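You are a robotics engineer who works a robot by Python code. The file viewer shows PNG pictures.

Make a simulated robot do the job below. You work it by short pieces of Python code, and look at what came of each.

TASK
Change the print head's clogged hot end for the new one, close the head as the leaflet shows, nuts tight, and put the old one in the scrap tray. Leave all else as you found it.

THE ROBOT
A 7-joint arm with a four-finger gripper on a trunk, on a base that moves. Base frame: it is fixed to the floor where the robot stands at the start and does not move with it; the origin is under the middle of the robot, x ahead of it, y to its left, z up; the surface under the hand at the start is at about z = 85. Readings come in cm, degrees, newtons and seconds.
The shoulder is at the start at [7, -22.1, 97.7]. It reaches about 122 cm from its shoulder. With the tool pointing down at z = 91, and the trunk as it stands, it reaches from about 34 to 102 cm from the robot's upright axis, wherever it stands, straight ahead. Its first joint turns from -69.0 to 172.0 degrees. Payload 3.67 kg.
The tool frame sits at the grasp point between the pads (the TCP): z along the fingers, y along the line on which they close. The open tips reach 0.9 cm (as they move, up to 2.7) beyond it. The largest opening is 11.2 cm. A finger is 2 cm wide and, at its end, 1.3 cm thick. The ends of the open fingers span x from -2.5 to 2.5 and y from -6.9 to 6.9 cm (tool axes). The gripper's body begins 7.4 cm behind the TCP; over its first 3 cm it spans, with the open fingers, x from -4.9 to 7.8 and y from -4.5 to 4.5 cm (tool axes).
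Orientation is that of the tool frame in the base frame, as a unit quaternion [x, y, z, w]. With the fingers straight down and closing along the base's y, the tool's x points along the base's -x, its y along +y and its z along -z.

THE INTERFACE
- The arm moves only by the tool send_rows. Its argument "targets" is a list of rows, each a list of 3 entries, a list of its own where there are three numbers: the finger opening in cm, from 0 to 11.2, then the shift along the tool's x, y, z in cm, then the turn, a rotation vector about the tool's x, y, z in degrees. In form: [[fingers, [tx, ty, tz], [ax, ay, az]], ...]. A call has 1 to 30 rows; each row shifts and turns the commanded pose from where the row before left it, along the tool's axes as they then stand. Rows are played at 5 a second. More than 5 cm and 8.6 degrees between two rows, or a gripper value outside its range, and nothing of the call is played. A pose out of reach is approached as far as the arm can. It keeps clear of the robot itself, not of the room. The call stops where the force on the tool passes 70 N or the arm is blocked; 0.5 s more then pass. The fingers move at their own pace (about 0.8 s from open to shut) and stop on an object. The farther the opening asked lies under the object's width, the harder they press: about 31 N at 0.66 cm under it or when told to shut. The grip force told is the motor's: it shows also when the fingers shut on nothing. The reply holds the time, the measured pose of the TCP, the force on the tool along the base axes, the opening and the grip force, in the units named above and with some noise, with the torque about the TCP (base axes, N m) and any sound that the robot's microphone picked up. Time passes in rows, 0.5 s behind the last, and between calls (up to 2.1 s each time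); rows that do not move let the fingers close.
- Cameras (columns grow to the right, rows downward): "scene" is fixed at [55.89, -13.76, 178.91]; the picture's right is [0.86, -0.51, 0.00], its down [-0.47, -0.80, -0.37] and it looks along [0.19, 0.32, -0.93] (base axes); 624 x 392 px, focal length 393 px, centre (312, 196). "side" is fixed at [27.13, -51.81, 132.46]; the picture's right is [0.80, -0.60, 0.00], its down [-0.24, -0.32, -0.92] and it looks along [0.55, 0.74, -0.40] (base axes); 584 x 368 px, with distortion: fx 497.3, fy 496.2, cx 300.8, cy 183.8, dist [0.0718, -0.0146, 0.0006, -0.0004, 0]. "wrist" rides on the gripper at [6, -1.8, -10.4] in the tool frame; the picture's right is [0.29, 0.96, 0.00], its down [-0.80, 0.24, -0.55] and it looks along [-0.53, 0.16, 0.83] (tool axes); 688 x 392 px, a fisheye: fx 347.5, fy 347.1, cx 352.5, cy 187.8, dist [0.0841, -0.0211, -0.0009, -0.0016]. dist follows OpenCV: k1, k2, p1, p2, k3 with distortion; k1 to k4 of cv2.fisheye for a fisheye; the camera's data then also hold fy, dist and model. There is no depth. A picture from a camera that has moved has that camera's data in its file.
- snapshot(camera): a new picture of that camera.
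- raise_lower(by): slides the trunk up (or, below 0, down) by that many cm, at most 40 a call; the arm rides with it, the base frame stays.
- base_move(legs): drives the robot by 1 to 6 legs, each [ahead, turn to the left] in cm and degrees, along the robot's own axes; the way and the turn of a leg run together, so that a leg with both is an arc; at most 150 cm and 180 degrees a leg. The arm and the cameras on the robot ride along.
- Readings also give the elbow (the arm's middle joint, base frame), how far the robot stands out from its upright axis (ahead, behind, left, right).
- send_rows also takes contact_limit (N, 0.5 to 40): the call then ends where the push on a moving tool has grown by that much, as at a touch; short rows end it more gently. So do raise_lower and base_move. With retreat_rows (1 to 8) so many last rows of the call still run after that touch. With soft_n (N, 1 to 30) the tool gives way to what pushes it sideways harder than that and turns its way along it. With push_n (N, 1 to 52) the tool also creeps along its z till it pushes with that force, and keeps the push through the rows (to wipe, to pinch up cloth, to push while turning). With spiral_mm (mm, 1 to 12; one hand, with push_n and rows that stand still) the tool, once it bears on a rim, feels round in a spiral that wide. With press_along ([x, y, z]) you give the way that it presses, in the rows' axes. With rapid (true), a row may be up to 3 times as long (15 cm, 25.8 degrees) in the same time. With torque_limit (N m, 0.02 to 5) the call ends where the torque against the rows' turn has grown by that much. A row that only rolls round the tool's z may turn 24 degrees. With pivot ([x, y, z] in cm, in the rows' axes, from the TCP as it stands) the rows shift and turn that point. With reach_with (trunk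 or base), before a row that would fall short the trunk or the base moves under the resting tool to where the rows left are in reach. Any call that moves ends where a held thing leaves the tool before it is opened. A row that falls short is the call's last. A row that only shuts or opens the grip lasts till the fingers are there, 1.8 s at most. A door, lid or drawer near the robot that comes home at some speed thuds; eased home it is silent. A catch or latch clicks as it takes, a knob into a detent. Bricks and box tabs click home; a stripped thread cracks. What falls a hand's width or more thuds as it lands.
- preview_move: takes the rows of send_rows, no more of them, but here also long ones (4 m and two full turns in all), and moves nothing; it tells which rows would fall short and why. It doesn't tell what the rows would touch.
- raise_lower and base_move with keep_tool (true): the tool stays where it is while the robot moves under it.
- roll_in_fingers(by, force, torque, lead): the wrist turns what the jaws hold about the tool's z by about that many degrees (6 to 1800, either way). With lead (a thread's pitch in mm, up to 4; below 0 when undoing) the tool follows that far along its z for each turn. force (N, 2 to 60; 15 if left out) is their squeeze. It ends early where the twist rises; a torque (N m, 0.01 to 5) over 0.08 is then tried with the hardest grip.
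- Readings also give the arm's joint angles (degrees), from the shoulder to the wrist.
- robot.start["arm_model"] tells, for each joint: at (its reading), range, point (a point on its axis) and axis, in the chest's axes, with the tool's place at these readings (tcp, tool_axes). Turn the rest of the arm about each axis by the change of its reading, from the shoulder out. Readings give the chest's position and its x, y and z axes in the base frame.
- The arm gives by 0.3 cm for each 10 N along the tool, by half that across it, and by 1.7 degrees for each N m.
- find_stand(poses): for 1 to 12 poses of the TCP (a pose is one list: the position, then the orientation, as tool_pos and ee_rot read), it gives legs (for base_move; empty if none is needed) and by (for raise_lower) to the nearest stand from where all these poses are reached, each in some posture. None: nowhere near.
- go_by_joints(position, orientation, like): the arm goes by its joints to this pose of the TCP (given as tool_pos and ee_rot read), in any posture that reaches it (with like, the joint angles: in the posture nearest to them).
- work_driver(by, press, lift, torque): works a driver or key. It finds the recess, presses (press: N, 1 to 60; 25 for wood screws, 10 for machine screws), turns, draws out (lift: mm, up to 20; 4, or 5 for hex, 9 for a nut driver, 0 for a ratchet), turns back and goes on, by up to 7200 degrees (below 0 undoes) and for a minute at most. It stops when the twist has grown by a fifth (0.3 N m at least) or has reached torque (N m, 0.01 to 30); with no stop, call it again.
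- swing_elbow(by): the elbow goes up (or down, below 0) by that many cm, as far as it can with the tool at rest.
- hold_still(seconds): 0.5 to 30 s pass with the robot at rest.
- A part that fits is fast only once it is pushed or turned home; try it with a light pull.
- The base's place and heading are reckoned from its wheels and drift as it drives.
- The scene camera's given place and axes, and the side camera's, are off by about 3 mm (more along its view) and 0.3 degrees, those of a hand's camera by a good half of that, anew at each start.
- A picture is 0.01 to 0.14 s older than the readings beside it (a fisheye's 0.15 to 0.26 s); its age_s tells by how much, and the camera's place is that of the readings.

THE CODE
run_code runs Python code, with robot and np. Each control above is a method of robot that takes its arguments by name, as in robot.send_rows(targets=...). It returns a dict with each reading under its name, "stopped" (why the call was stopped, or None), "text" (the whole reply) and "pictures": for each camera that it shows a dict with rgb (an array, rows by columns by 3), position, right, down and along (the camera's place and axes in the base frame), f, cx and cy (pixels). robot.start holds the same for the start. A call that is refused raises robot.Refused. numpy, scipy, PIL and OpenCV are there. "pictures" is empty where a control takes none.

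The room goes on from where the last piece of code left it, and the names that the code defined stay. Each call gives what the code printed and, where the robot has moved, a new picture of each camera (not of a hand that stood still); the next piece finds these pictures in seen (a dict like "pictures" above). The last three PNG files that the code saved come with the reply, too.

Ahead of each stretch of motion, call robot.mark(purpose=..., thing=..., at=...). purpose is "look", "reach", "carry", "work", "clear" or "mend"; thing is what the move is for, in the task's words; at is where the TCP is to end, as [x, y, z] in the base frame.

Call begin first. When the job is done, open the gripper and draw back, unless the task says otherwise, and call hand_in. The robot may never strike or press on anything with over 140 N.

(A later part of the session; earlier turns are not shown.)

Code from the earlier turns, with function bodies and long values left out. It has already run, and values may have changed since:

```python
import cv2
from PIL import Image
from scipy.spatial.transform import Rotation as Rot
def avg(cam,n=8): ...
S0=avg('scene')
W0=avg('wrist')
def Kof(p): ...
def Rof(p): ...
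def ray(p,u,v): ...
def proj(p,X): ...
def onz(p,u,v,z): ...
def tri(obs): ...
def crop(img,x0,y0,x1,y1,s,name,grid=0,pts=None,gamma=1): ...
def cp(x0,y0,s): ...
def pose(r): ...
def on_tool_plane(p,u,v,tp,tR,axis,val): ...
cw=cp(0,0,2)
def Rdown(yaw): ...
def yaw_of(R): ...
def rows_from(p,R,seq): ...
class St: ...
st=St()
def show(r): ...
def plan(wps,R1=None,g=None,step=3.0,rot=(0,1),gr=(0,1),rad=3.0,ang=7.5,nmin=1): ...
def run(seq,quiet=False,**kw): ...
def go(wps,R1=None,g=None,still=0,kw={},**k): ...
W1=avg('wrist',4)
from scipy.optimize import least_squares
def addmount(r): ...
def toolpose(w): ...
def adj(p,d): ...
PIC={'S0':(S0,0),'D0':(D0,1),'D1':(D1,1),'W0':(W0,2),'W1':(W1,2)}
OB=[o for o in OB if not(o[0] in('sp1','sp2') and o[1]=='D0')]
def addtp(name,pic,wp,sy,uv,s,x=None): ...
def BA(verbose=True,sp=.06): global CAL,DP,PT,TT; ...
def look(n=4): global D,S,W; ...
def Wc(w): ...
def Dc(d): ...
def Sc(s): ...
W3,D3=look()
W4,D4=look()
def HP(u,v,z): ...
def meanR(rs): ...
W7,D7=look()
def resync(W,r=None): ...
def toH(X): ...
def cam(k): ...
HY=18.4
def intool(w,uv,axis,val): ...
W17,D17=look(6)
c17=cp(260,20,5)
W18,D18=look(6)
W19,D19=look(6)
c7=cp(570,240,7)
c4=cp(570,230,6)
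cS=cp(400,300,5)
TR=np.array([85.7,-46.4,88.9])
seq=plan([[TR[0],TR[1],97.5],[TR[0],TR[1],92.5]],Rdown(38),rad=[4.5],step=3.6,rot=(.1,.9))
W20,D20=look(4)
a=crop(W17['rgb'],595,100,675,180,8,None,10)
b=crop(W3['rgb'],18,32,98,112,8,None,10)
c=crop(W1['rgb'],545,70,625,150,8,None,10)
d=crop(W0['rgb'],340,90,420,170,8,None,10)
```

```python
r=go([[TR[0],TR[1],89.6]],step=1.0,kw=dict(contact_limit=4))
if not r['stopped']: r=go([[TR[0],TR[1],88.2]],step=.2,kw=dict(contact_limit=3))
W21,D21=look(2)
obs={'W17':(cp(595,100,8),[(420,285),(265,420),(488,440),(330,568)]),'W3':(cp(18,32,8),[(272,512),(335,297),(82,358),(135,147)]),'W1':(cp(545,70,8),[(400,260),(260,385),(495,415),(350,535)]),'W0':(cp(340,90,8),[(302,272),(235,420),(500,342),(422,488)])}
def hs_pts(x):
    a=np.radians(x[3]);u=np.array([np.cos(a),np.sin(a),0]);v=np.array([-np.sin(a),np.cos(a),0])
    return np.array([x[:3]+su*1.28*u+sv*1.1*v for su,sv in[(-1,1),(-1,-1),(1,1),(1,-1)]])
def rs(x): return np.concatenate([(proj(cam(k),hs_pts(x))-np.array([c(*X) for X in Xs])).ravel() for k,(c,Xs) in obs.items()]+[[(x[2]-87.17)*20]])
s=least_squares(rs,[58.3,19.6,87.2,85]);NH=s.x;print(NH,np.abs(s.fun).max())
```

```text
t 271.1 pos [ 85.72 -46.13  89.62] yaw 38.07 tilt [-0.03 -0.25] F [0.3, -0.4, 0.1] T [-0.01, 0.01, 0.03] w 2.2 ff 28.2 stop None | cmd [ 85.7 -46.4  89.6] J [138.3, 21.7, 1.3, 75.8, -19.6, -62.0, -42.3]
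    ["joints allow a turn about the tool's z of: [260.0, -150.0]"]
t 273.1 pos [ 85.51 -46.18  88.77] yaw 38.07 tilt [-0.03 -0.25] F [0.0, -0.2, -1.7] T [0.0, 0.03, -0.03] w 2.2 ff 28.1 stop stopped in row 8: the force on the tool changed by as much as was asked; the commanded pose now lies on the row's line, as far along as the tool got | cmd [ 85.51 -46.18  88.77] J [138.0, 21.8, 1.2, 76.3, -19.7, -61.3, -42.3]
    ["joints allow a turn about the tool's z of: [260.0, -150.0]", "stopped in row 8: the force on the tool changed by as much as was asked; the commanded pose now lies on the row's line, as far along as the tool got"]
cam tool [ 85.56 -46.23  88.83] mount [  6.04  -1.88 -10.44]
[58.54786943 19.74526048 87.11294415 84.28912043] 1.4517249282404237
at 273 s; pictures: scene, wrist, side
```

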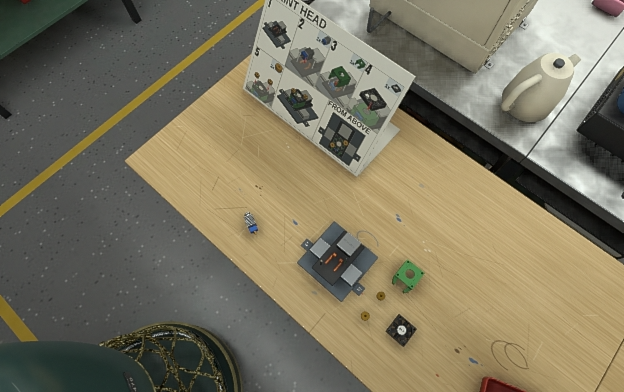

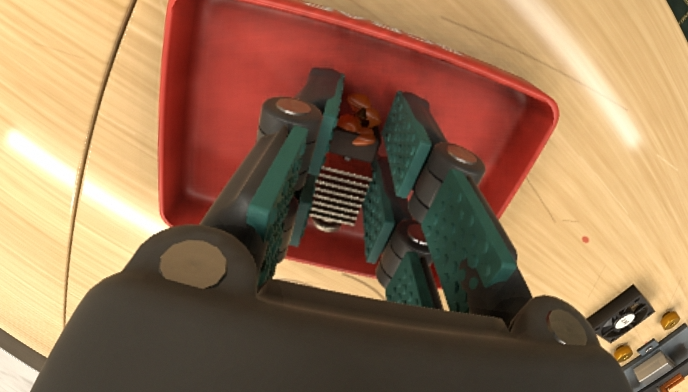

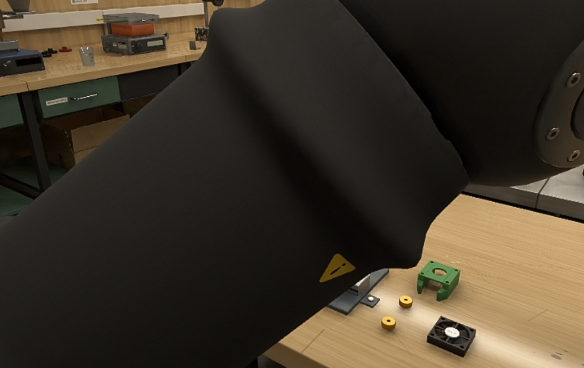

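```python
c=W21['rgb'][0:70,290:480];M=cv2.getRotationMatrix2D((95,28),17,1);c=cv2.warpAffine(c,M,(190,70),flags=cv2.INTER_CUBIC)[16:40]
Image.fromarray(cv2.resize(c,None,fx=5,fy=20,interpolation=cv2.INTER_CUBIC)[::-1,::-1]).save('b.png')
st.p=np.array([85.68,-46.34,88.8])
robot.mark(purpose='clear',thing='old hot end',at=list(st.p+[0,0,4]))
r=run([(st.p,st.R,3.5)]*2,quiet=True)
a=np.radians(NH[3]);NG=np.array([NH[0]-2.06*np.cos(a),NH[1]-2.06*np.sin(a),88.52])
robot.mark(purpose='reach',thing='new hot end',at=list(NG))
r=go([st.p+[0,0,10],[NG[0],NG[1],98.8],[NG[0],NG[1],91.0]],Rdown(NH[3]),rad=[6,6],step=4.5,rot=(.1,.9),still=1)
W22,D22=look(4)
crop(W22['rgb'],260,40,480,260,5,'a.png',10,gamma=.8)
```

```text
t 279.6 pos [58.3  17.85 91.01] yaw 84.32 tilt [-0.08 -0.08] F [-0.7, -0.7, -0.8] T [-0.01, -0.01, 0.01] w 3.49 ff 0.1 stop None | cmd [58.34 17.7  91.  ] J [152.6, -9.0, 41.3, 104.9, -15.2, -49.6, -33.5]
    ["joints allow a turn about the tool's z of: [30.0, -180.0]"]
cam tool [58.25 17.75 91.04] mount [  6.16  -1.76 -10.41]
at 280 s; pictures: scene, wrist, side, b.png, a.png
```

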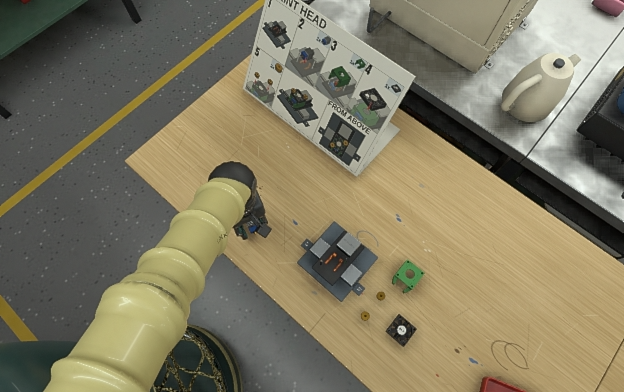

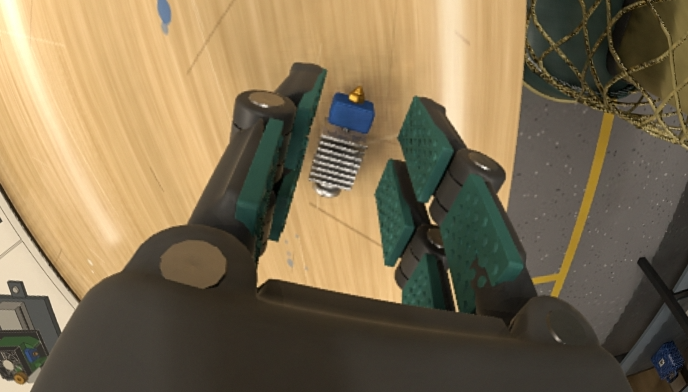

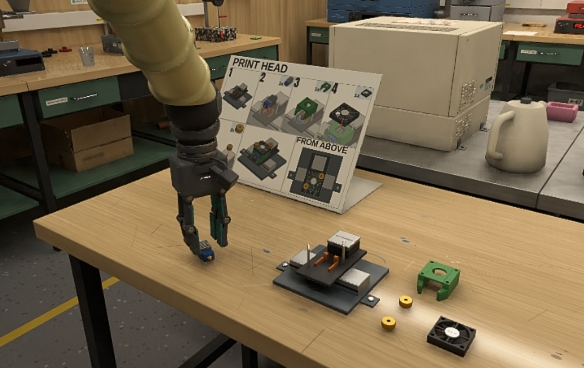

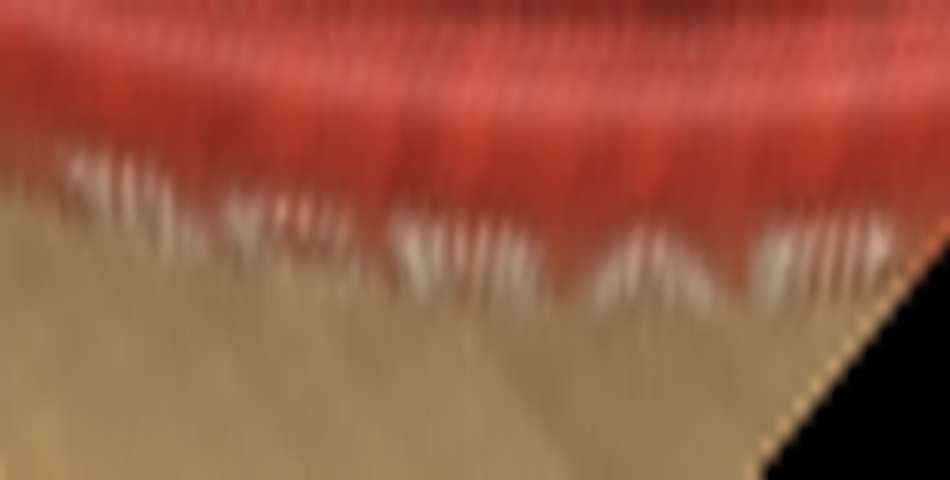

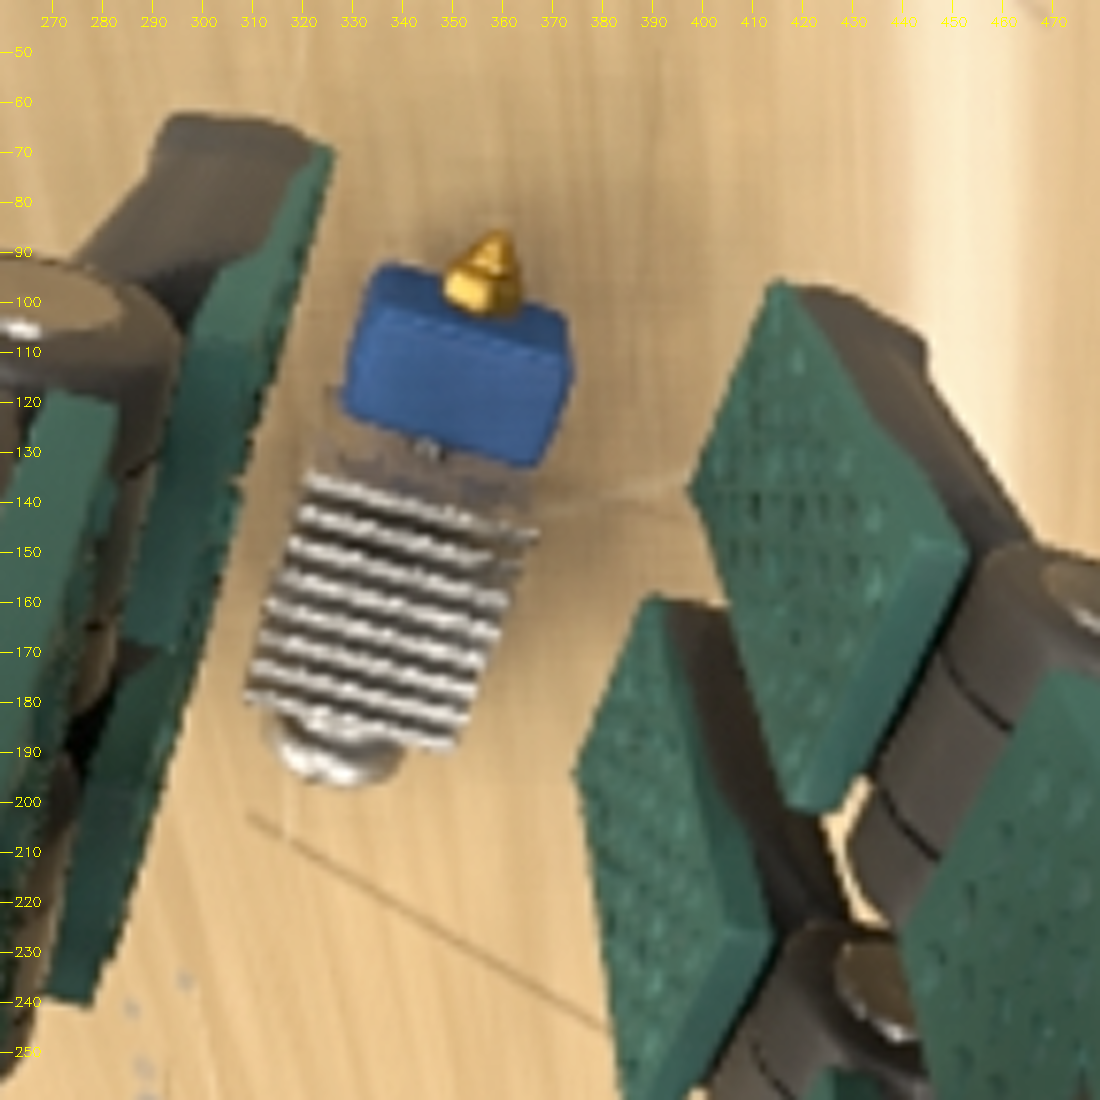

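```python
c22=cp(260,40,5)
def hs_tool(w,Xs,zt,sz=.05):
    tp,tR=toolpose(w);C=Wc(w)
    def f(x):
        a=np.radians(x[3]);ex=np.array([np.cos(a),np.sin(a),0]);ey=np.array([-np.sin(a),np.cos(a),0])
        Pt=np.array([x[:3]+su*1.28*ex+sv*1.1*ey for su,sv in[(1,-1),(1,1),(-1,-1),(-1,1)]])
        return np.r_[(proj(C,tp+Pt@tR.T)-np.array(Xs)).ravel()/.5,(x[2]-zt)/sz]
    s=least_squares(f,[-2,0,zt,0]);return s.x.round(3),np.abs(s.fun).max().round(2)
print('ref',hs_tool(W18,[c22(*X) for X in [(312,633),(563,693),(245,878),(473,928)]],91.87-90.5))
print('ref17',hs_tool(W17,[c17(*X) for X in [(337,488),(543,547),(280,700),(475,752)]],96.1-90.5))
print('new',hs_tool(W22,[c22(*X) for X in [(306,474),(541,533),(243,698),(456,751)]],91.0-87.15))
```

```text
ref (array([-2.294,  0.114,  1.458, -0.813]), np.float64(2.68))
ref17 (array([-1.926, -0.013,  5.64 , -0.506]), np.float64(1.67))
new (array([-2.065, -0.144,  3.856,  0.037]), np.float64(1.22))
at 280 s; pictures: none, as the robot has not moved
```

```python
a=crop(W18['rgb'],170,0,510,180,4,None,10,gamma=.8);b=crop(W19['rgb'],170,0,510,180,4,None,10,gamma=.8)
Image.fromarray(np.vstack([a,b])).save('a.png')
a=crop(W18['rgb'],300,140,390,245,8,None,10,gamma=.8);b=crop(W19['rgb'],300,140,390,245,8,None,10,gamma=.8)
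Image.fromarray(np.hstack([a,b])).save('b.png')
crop(W17['rgb'],170,0,510,180,4,'c.png',10,gamma=.8)
```

```text
at 280 s; pictures: a.png, b.png, c.png
```

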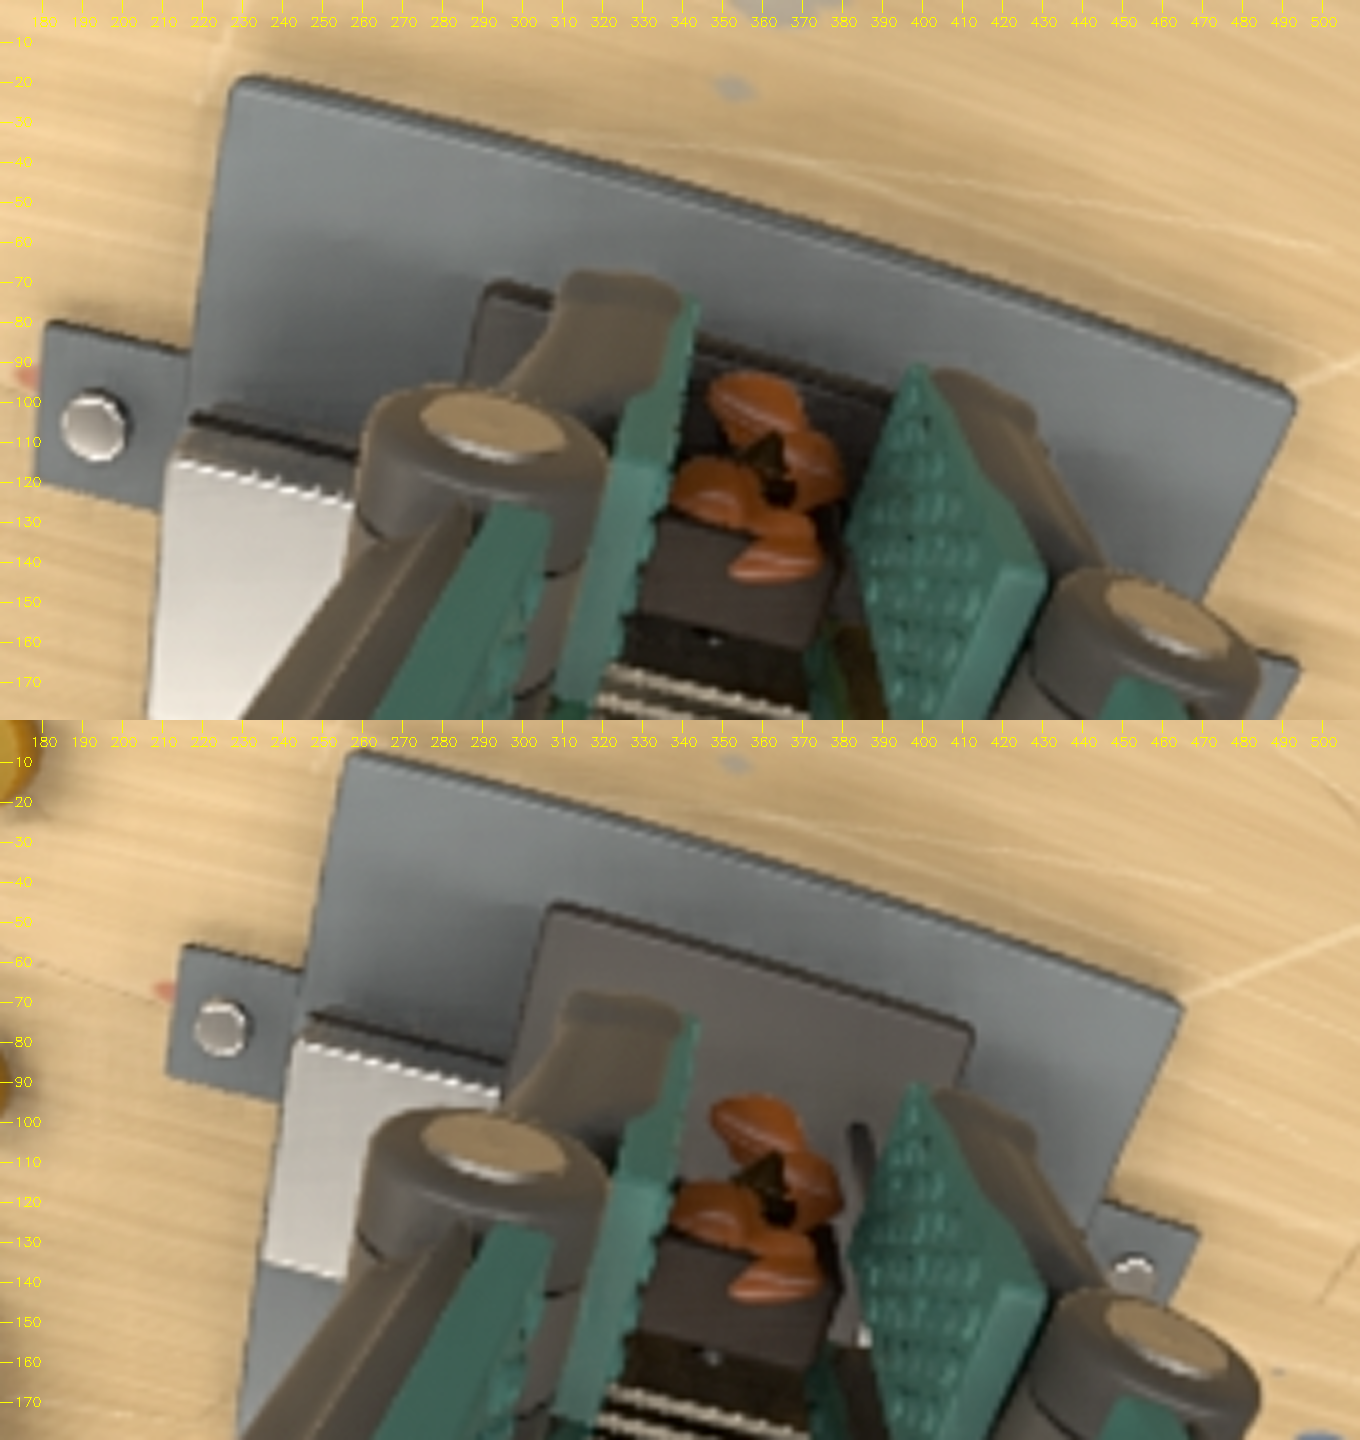

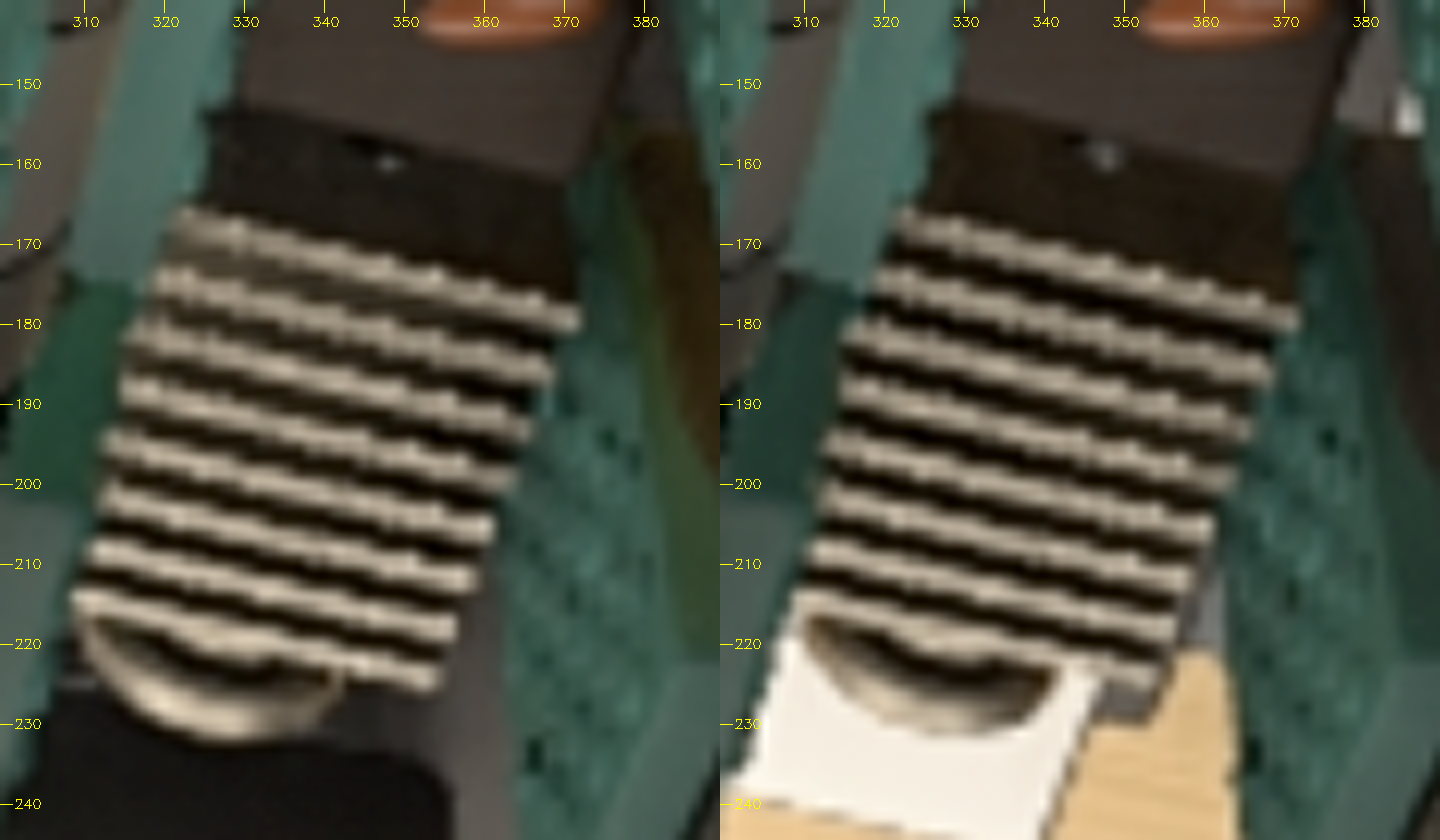

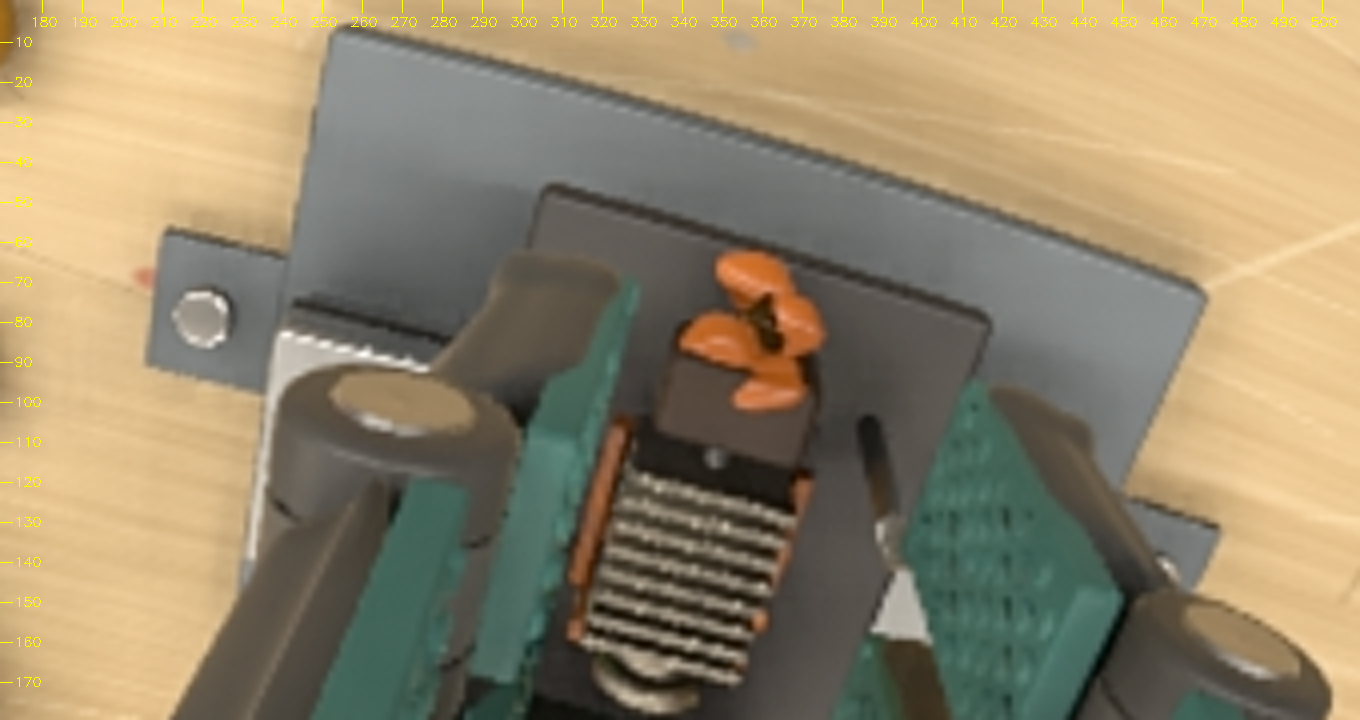

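```python
PIC['W18']=(W18,2);PIC['W19']=(W19,2)
cc=cp(170,0,4)
for k,X in {'bn':(230,86),'bl':(1298,408),'s2':(95,427),'car_n':(484,294),'rail_n':(167,458),'tab1':(46,323),'tab2':(1301,666)}.items(): OB.append((k,'W18',*cc(*X),.5))
for k,X in {'bn':(348,36),'bl':(1185,291),'s2':(221,307),'car_n':(548,189),'rail_n':(295,322),'tab1':(183,226),'tab2':(1200,513),'car_l':(976,316)}.items(): OB.append((k,'W19',*cc(*X),.5))
OB=[o for o in OB if not(o[1]=='W17' and o[0]=='s2')]
for k,X in {'bn':(333,34),'s2':(203,318),'rail_n':(275,333),'tab1':(165,230),'tab2':(1222,529),'car_l':(993,325)}.items(): OB.append((k,'W17',*cc(*X),.5))
BA(False,sp=.1);C0=(PT['nutA']+PT['nutB'])/2;print(C0)
def pnp(w,obs,ang=.15):
    tp,tR=toolpose(w);C=Wc(w);Rc=Rof(C);oc=tR.T@(C['position']-tp);Rc_t=tR.T@Rc
    def mk(x):
        R=Rot.from_rotvec(np.radians(x[3:])).as_matrix()@tR;p=tp+x[:3];q=dict(C);q['position']=p+R@oc;q['right'],q['down'],q['along']=(R@Rc_t).T;return q,p,R
    def f(x):
        q,_,_=mk(x);return np.r_[np.concatenate([(proj(q,X)[0]-uv)/.5 for X,uv in obs]),x[:3]/.3,x[3:]/ang]
    s=least_squares(f,np.zeros(6));return (*mk(s.x),np.abs(s.fun).max())
for k,Xs in [('W17',[c17(*X) for X in [(337,488),(543,547),(280,700),(475,752)]]),('W18',[cp(300,140,8)(*X) for X in [(172,207),(583,310),(70,603),(437,692)]]),('W19',None)]:
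    q,p,R,e=pnp(PIC[k][0],[(PT[o[0]],np.array(o[2:4])) for o in OB if o[1]==k and not o[0].startswith('hs') and o[0] in PT])
    print(k,'tool',toH(p).round(2),round(yaw_of(R),2),np.degrees(R[:2,2]).round(2),e.round(1))
    if Xs:
        Q=np.array([toH(onz(q,*X,90.5)) for X in Xs]);print(Q.round(2),Q.mean(0).round(2))
```

```text
[70.35928002  0.0799046  93.4309255 ]
W17 tool [-1.97  0.06 96.19] 18.23 [ 0.12 -0.15] 0.9
[[-1.29 -1.08 90.5 ]
 [-1.26  1.09 90.5 ]
 [ 1.23 -1.05 90.5 ]
 [ 1.25  1.13 90.5 ]] [-0.02  0.02 90.5 ]
W18 tool [-2.18  0.07 91.84] 18.24 [-0.08 -0.26] 1.6
[[-1.26 -0.94 90.5 ]
 [-1.27  1.18 90.5 ]
 [ 1.3  -0.88 90.5 ]
 [ 1.32  1.2  90.5 ]] [ 0.02  0.14 90.5 ]
W19 tool [-2.11  0.05 97.21] 18.35 [-0.01 -0.12] 0.9
at 280 s; pictures: none, as the robot has not moved
```

```python
NG2=NG+st.R@np.array([0.0,-0.19,0])
r=go([NG2+[0,0,1.6],NG2],g=3.1,step=.7,rad=.5,kw=dict(contact_limit=4))
if not r['stopped']: r=run([(st.p,st.R,1.2)]*2)
W23,D23=look(6)
crop(W23['rgb'],290,80,400,245,7,'a.png',10,gamma=.8)
```

```text
t 281.4 pos [58.52 17.69 88.37] yaw 84.32 tilt [-0.17 -0.15] F [0.0, 1.1, -0.5] T [-0.02, -0.01, -0.01] w 3.17 ff 0.1 stop None | cmd [58.53 17.68 88.52] J [150.9, -10.0, 40.4, 105.6, -15.8, -47.2, -33.3]
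    ["joints allow a turn about the tool's z of: [20.0, -180.0]"]
t 282.2 pos [58.5  17.79 88.33] yaw 84.32 tilt [-0.17 -0.15] F [0.2, -0.4, -0.5] T [0.02, -0.02, -0.01] w 2.22 ff 28.7 stop None | cmd [58.53 17.68 88.52] J [151.0, -10.1, 40.4, 105.5, -15.7, -47.2, -33.3]
    ['mean force: [-0.13, 0.16, 0.14]', "joints allow a turn about the tool's z of: [20.0, -180.0]"]
cam tool [58.39 17.78 88.4 ] mount [  6.05  -1.73 -10.47]
at 282 s; pictures: scene, wrist, side, a.png
```

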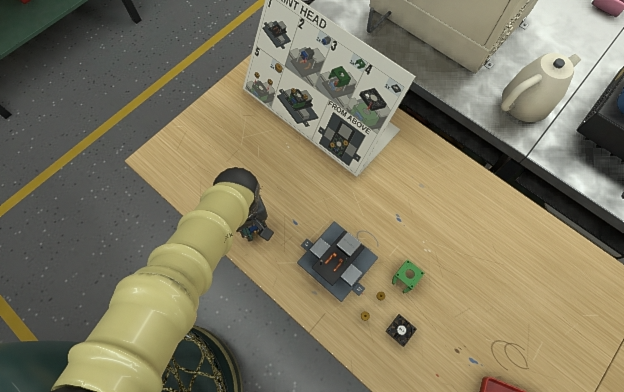

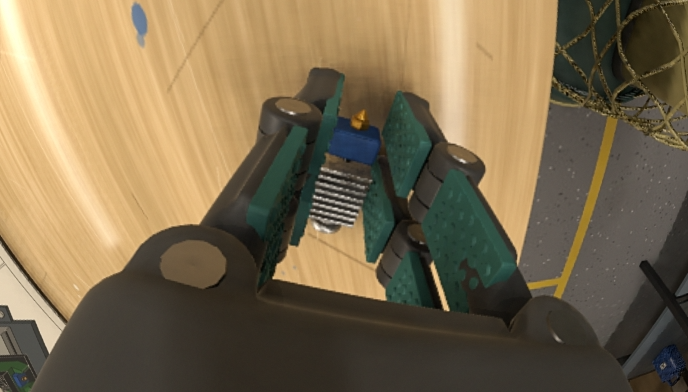

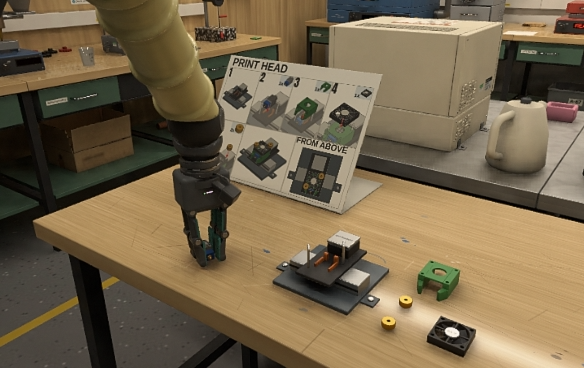

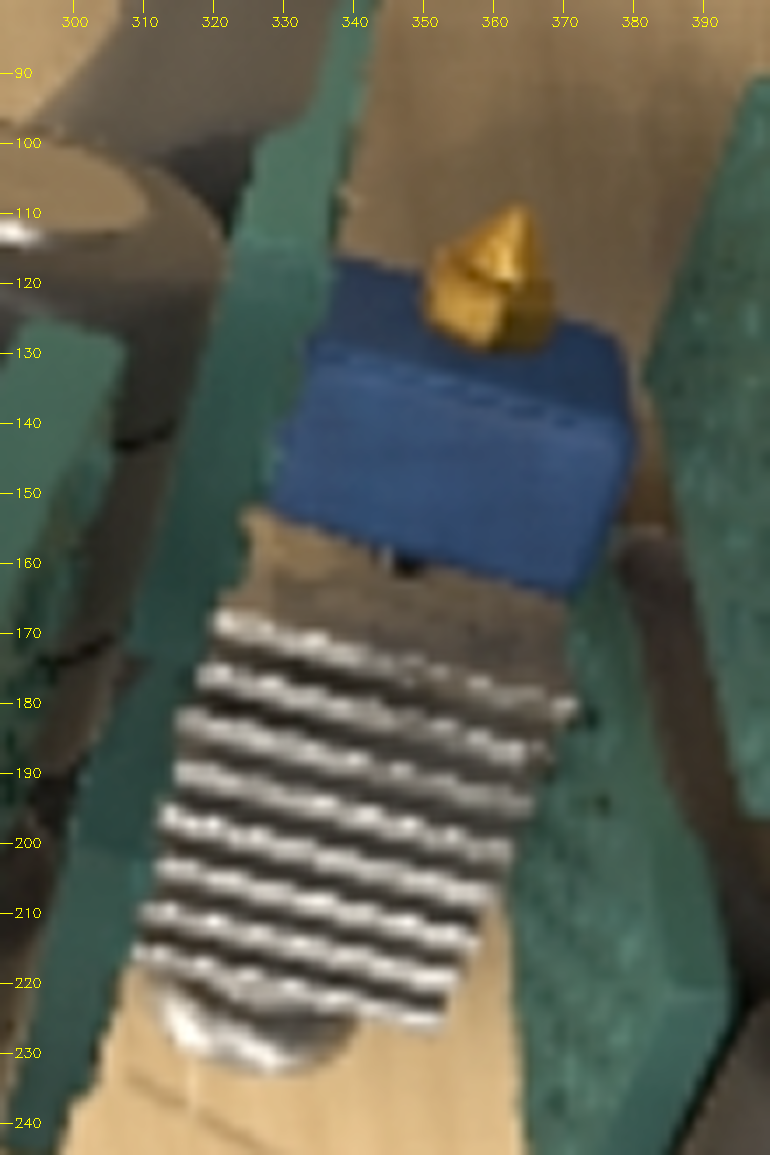

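```python
NT=HP(-2.12,-0.02,91.72)
robot.mark(purpose='carry',thing='new hot end',at=list(NT))
r=go([st.p+[0,0,9.8],HP(-2.12,-0.02,98.3),HP(-2.12,-0.02,96.0)],Rdown(HY),rad=[5,1.5],step=3.0,rot=(.1,.88),still=1)
W24,D24=look(6)
crop(W24['rgb'],170,0,510,250,4,'a.png',10,gamma=.8)
crop(D24['rgb'],280,200,380,300,10,'c.png',10,gamma=.7)
```

```text
t 285.8 pos [68.2  -0.71 95.97] yaw 18.30 tilt [ 0.26 -0.19] F [-0.3, -0.4, -1.4] T [0.02, 0.04, 0.01] w 2.22 ff 28.7 stop None | cmd [68.35 -0.61 96.  ] J [157.0, -5.8, 19.6, 102.9, -3.3, -53.5, 3.9]
    ["joints allow a turn about the tool's z of: [40.0, -220.0]"]
cam tool [68.29 -0.67 96.  ] mount [  5.91  -1.82 -10.44]
at 286 s; pictures: scene, wrist, side, a.png, c.png
```

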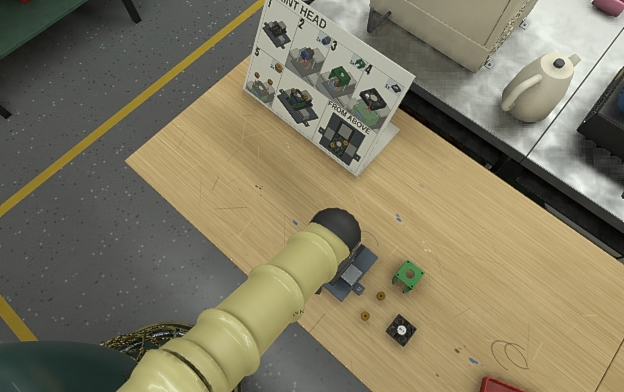

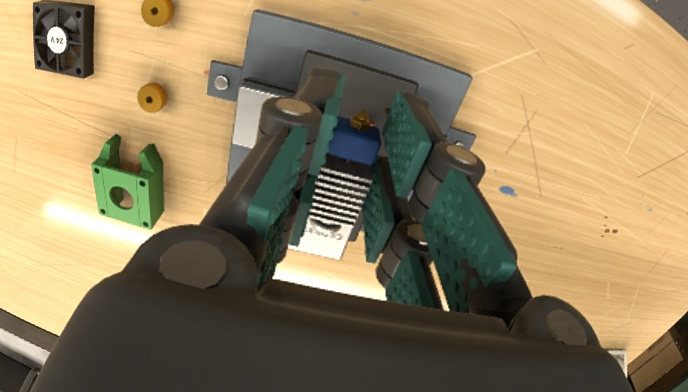

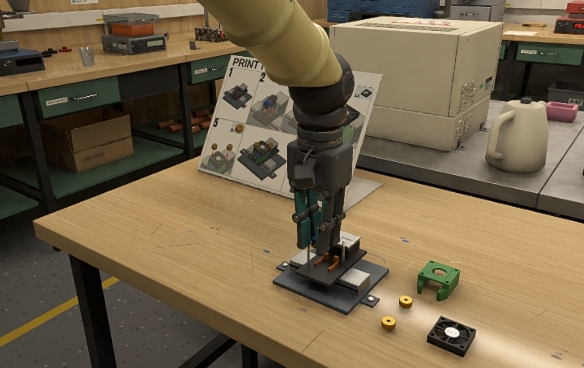

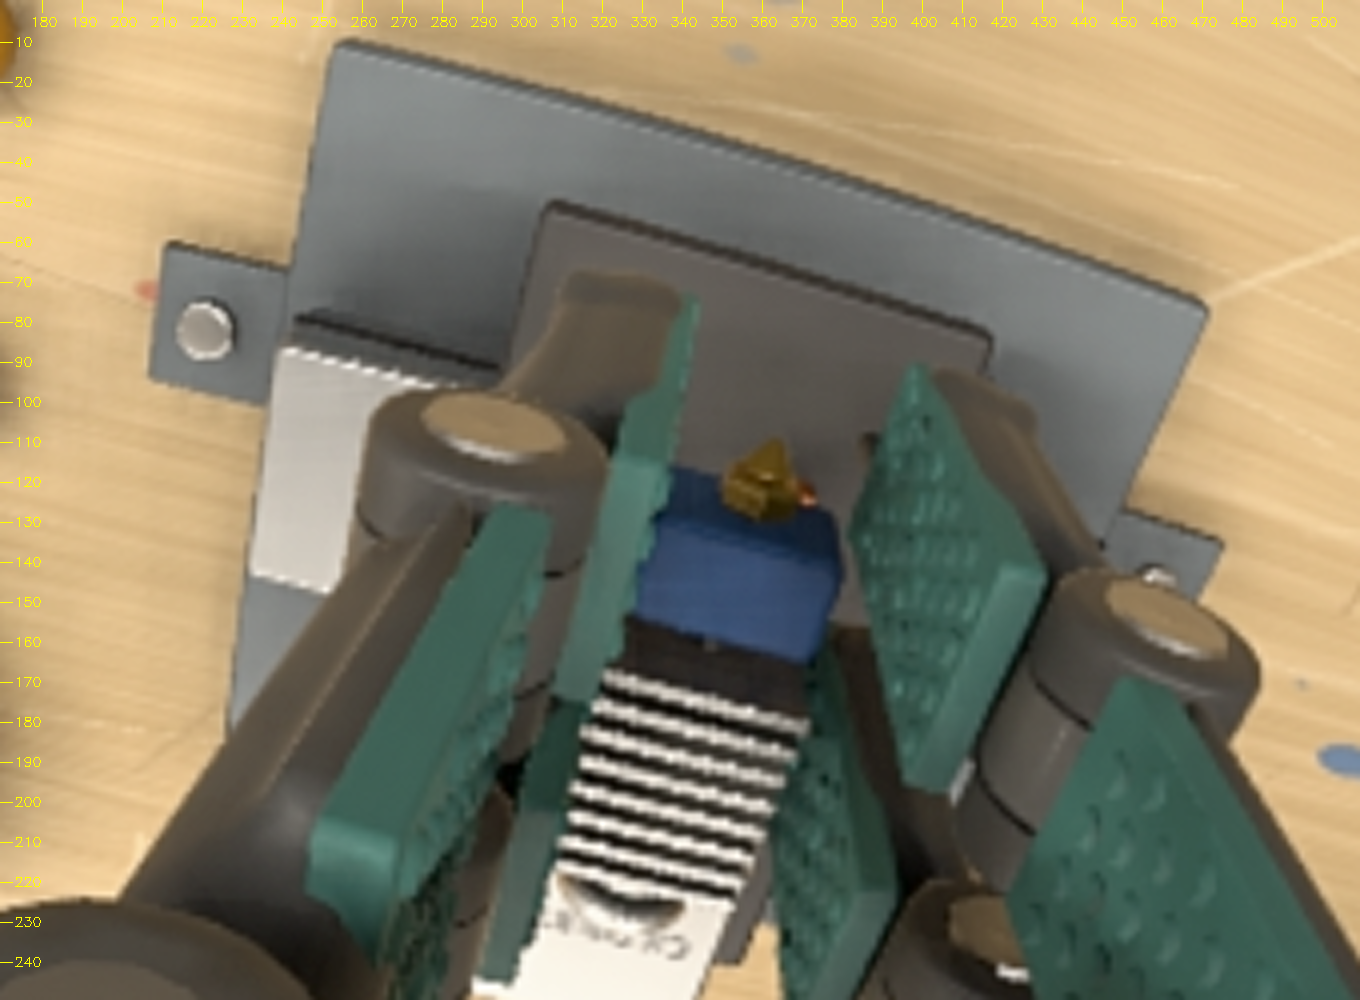

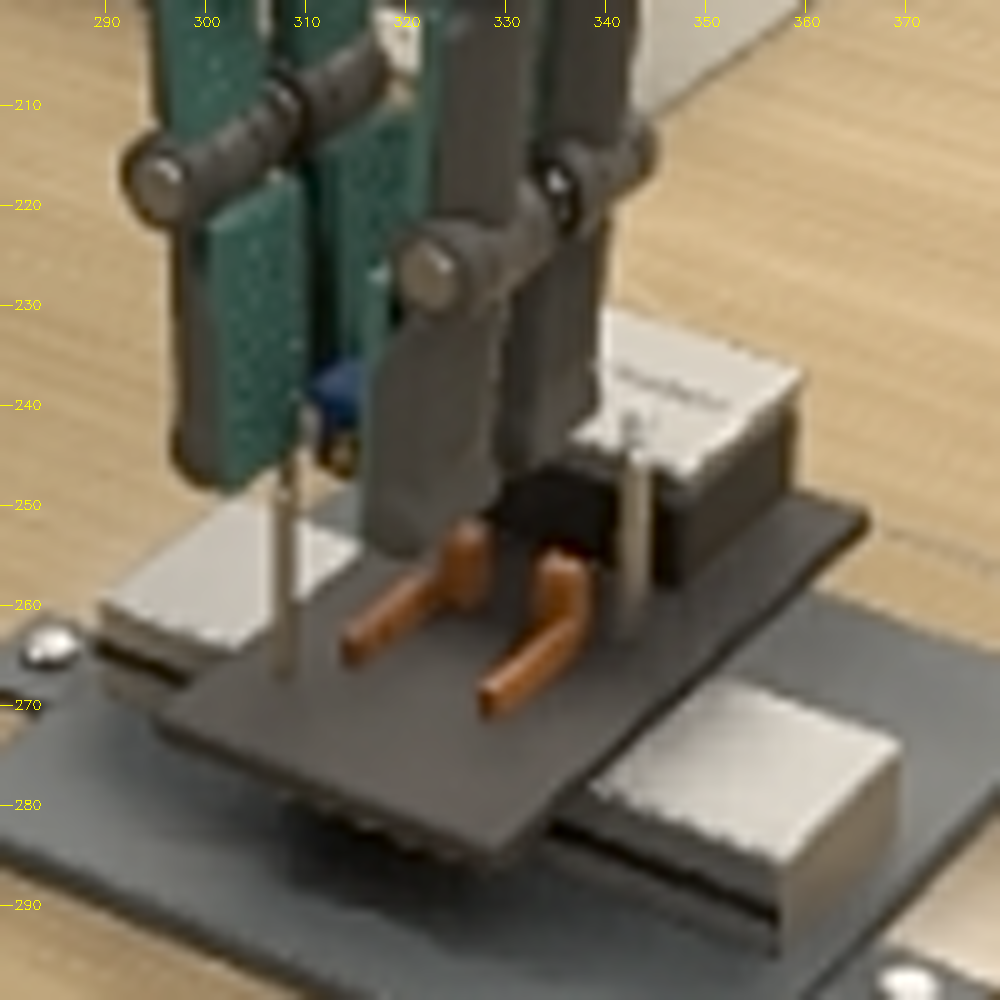

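```python
def ortho(q,Xc,half,res=.02,gray=True):
    n=int(half/res);g=np.arange(-n,n+1)*res;a=np.radians(HY);u=np.array([np.cos(a),np.sin(a),0]);v=np.array([-np.sin(a),np.cos(a),0])
    Pt=Xc+(-g[:,None,None])*u+(-g[None,:,None])*v
    uv=proj(q,Pt.reshape(-1,3)).reshape(len(g),len(g),2).astype(np.float32)
    im=cv2.remap(q['rgb'].astype(np.float32),uv[...,0],uv[...,1],cv2.INTER_CUBIC,borderMode=cv2.BORDER_REPLICATE)
    return im,u,v
REFK='W19'
refq=pnp(PIC[REFK][0],[(PT[o[0]],np.array(o[2:4])) for o in OB if o[1]==REFK and o[0] in PT])[0]
def track(w,names=('bn','bl','s2','car_n','rail_n','tab1','tab2','car_l'),thr=.85,verbose=True,ref=None):
    q=Wc(w);ref=refq if ref is None else ref
    for it in range(2):
        obs=[];used=[]
        for n in names:
            X=PT[n];uv=proj(q,X)[0]
            if not(8<uv[0]<680 and 8<uv[1]<384): continue
            t,u,v=ortho(ref,X,.55);im,_,_=ortho(q,X,1.0 if it==0 else .8)
            m=cv2.matchTemplate(im,t,cv2.TM_CCOEFF_NORMED);_,mx,_,(j,i)=cv2.minMaxLoc(m);c=(m.shape[0]-1)/2
            if mx<thr: continue
            Y=X-(i-c)*.02*u-(j-c)*.02*v;obs.append((X,proj(q,Y)[0]));used.append((n,round(mx,2)))
        q,p,R,e=pnp(w,obs)
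    if verbose: print('tool(H)',toH(p).round(2),'yaw',round(yaw_of(R),2),'tilt',np.degrees(R[:2,2]).round(2),'maxres',round(e,1),used)
    return q,p,R
for w in (W17,W18,W19,W24): q,p,R=track(w)
for nm,w,Xs,z in [('old',W19,[cp(300,140,8)(*X) for X in [(172,207),(583,310),(70,603),(437,692)]],1.34),('new',W24,[cp(290,80,7)(*X) for X in [(213,608),(580,700),(130,955),(440,1030)]],1.22)]:
    print(nm,np.mean([intool(w,X,2,z) for X in Xs],0).round(2))
```

```text
tool(H) [-1.96  0.04 96.2 ] yaw 18.32 tilt [ 0.07 -0.11] maxres 0.7 [('bl', 0.99), ('s2', 0.9), ('car_n', 0.98), ('rail_n', 0.96), ('tab1', 0.99), ('tab2', 0.99), ('car_l', 0.99)]
tool(H) [-2.13  0.1  91.94] yaw 17.97 tilt [-0.3  -0.37] maxres 9.9 [('bn', 0.98), ('bl', 0.98), ('s2', 0.86), ('car_n', 0.94), ('rail_n', 0.94), ('tab1', 0.99), ('tab2', 0.98), ('car_l', 0.9)]
tool(H) [-2.11  0.05 97.22] yaw 18.36 tilt [-0.01 -0.12] maxres 0.8 [('bn', 1.0), ('bl', 1.0), ('s2', 1.0), ('car_n', 1.0), ('rail_n', 1.0), ('tab1', 1.0), ('tab2', 1.0), ('car_l', 1.0)]
tool(H) [-2.16  0.   96.08] yaw 18.31 tilt [ 0.22 -0.3 ] maxres 0.8 [('bn', 0.99), ('bl', 0.99), ('s2', 0.88), ('car_n', 0.98), ('rail_n', 0.95), ('tab1', 0.99), ('tab2', 0.99), ('car_l', 0.98)]
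old [-2.21  0.08  1.34]
new [-2.19  0.04  1.22]
at 286 s; pictures: none, as the robot has not moved
```

```python
r=go([HP(-2.12,0.0,93.6)],step=.6,kw=dict(contact_limit=3))
Wm,Dm=look(3);q,p,R=track(Wm,names=('bn','bl','s2','car_n','rail_n','tab1','tab2'))
h=toH(p);du,dv=-2.18-h[0],0.02-h[1];print(du,dv)
if not r['stopped'] and abs(du)<.25 and abs(dv)<.25:
    r=go([HP(-2.12+du,dv,93.3),HP(-2.12+du,dv,91.3)],step=.25,rad=.1,kw=dict(contact_limit=4))
    W25,D25=look(6);q,p,R=track(W25,names=('bn','bl','s2','car_n','rail_n','tab1','tab2'))
    crop(W25['rgb'],170,0,510,270,4,'a.png',10,gamma=.8)
    crop(D25['rgb'],280,200,380,300,10,'c.png',10,gamma=.7)
```

```text
t 287.4 pos [68.32 -0.5  93.46] yaw 18.30 tilt [ 0.15 -0.21] F [0.2, 0.7, -0.9] T [-0.03, 0.0, 0.04] w 2.22 ff 28.5 stop None | cmd [68.35 -0.59 93.6 ] J [155.5, -6.3, 19.4, 103.9, -3.4, -51.0, 4.0]
    ["joints allow a turn about the tool's z of: [40.0, -220.0]"]
cam tool [68.32 -0.59 93.6 ] mount [  6.03  -1.92 -10.55]
tool(H) [-2.18  0.08 93.7 ] yaw 18.28 tilt [ 0.03 -0.23] maxres 0.6 [('bn', 0.98), ('bl', 0.98), ('s2', 0.86), ('car_n', 0.96), ('rail_n', 0.97), ('tab1', 0.99), ('tab2', 0.97)]
-0.0019509170031941636 -0.057390720817985144
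t 289.2 pos [68.23 -0.66 92.81] yaw 18.42 tilt [-0.09 -0.13] F [-1.4, -0.7, -0.5] T [0.0, 0.08, 0.03] w 2.2 ff 29.0 stop stopped in row 6: the force on the tool changed by as much as was asked; the commanded pose now lies on the row's line, as far along as the tool got | cmd [68.23 -0.66 92.81] J [155.0, -6.4, 19.2, 104.2, -3.5, -50.4, 3.9]
    ["joints allow a turn about the tool's z of: [40.0, -220.0]", "stopped in row 6: the force on the tool changed by as much as was asked; the commanded pose now lies on the row's line, as far along as the tool got"]
cam tool [68.36 -0.75 92.86] mount [  5.96  -1.94 -10.43]
tool(H) [-2.2  -0.11 92.86] yaw 18.37 tilt [ 0.07 -0.19] maxres 0.5 [('bn', 0.98), ('bl', 0.98), ('car_n', 0.95), ('rail_n', 0.97), ('tab1', 0.99), ('tab2', 0.97)]
at 289 s; pictures: scene, wrist, side, a.png, c.png
```

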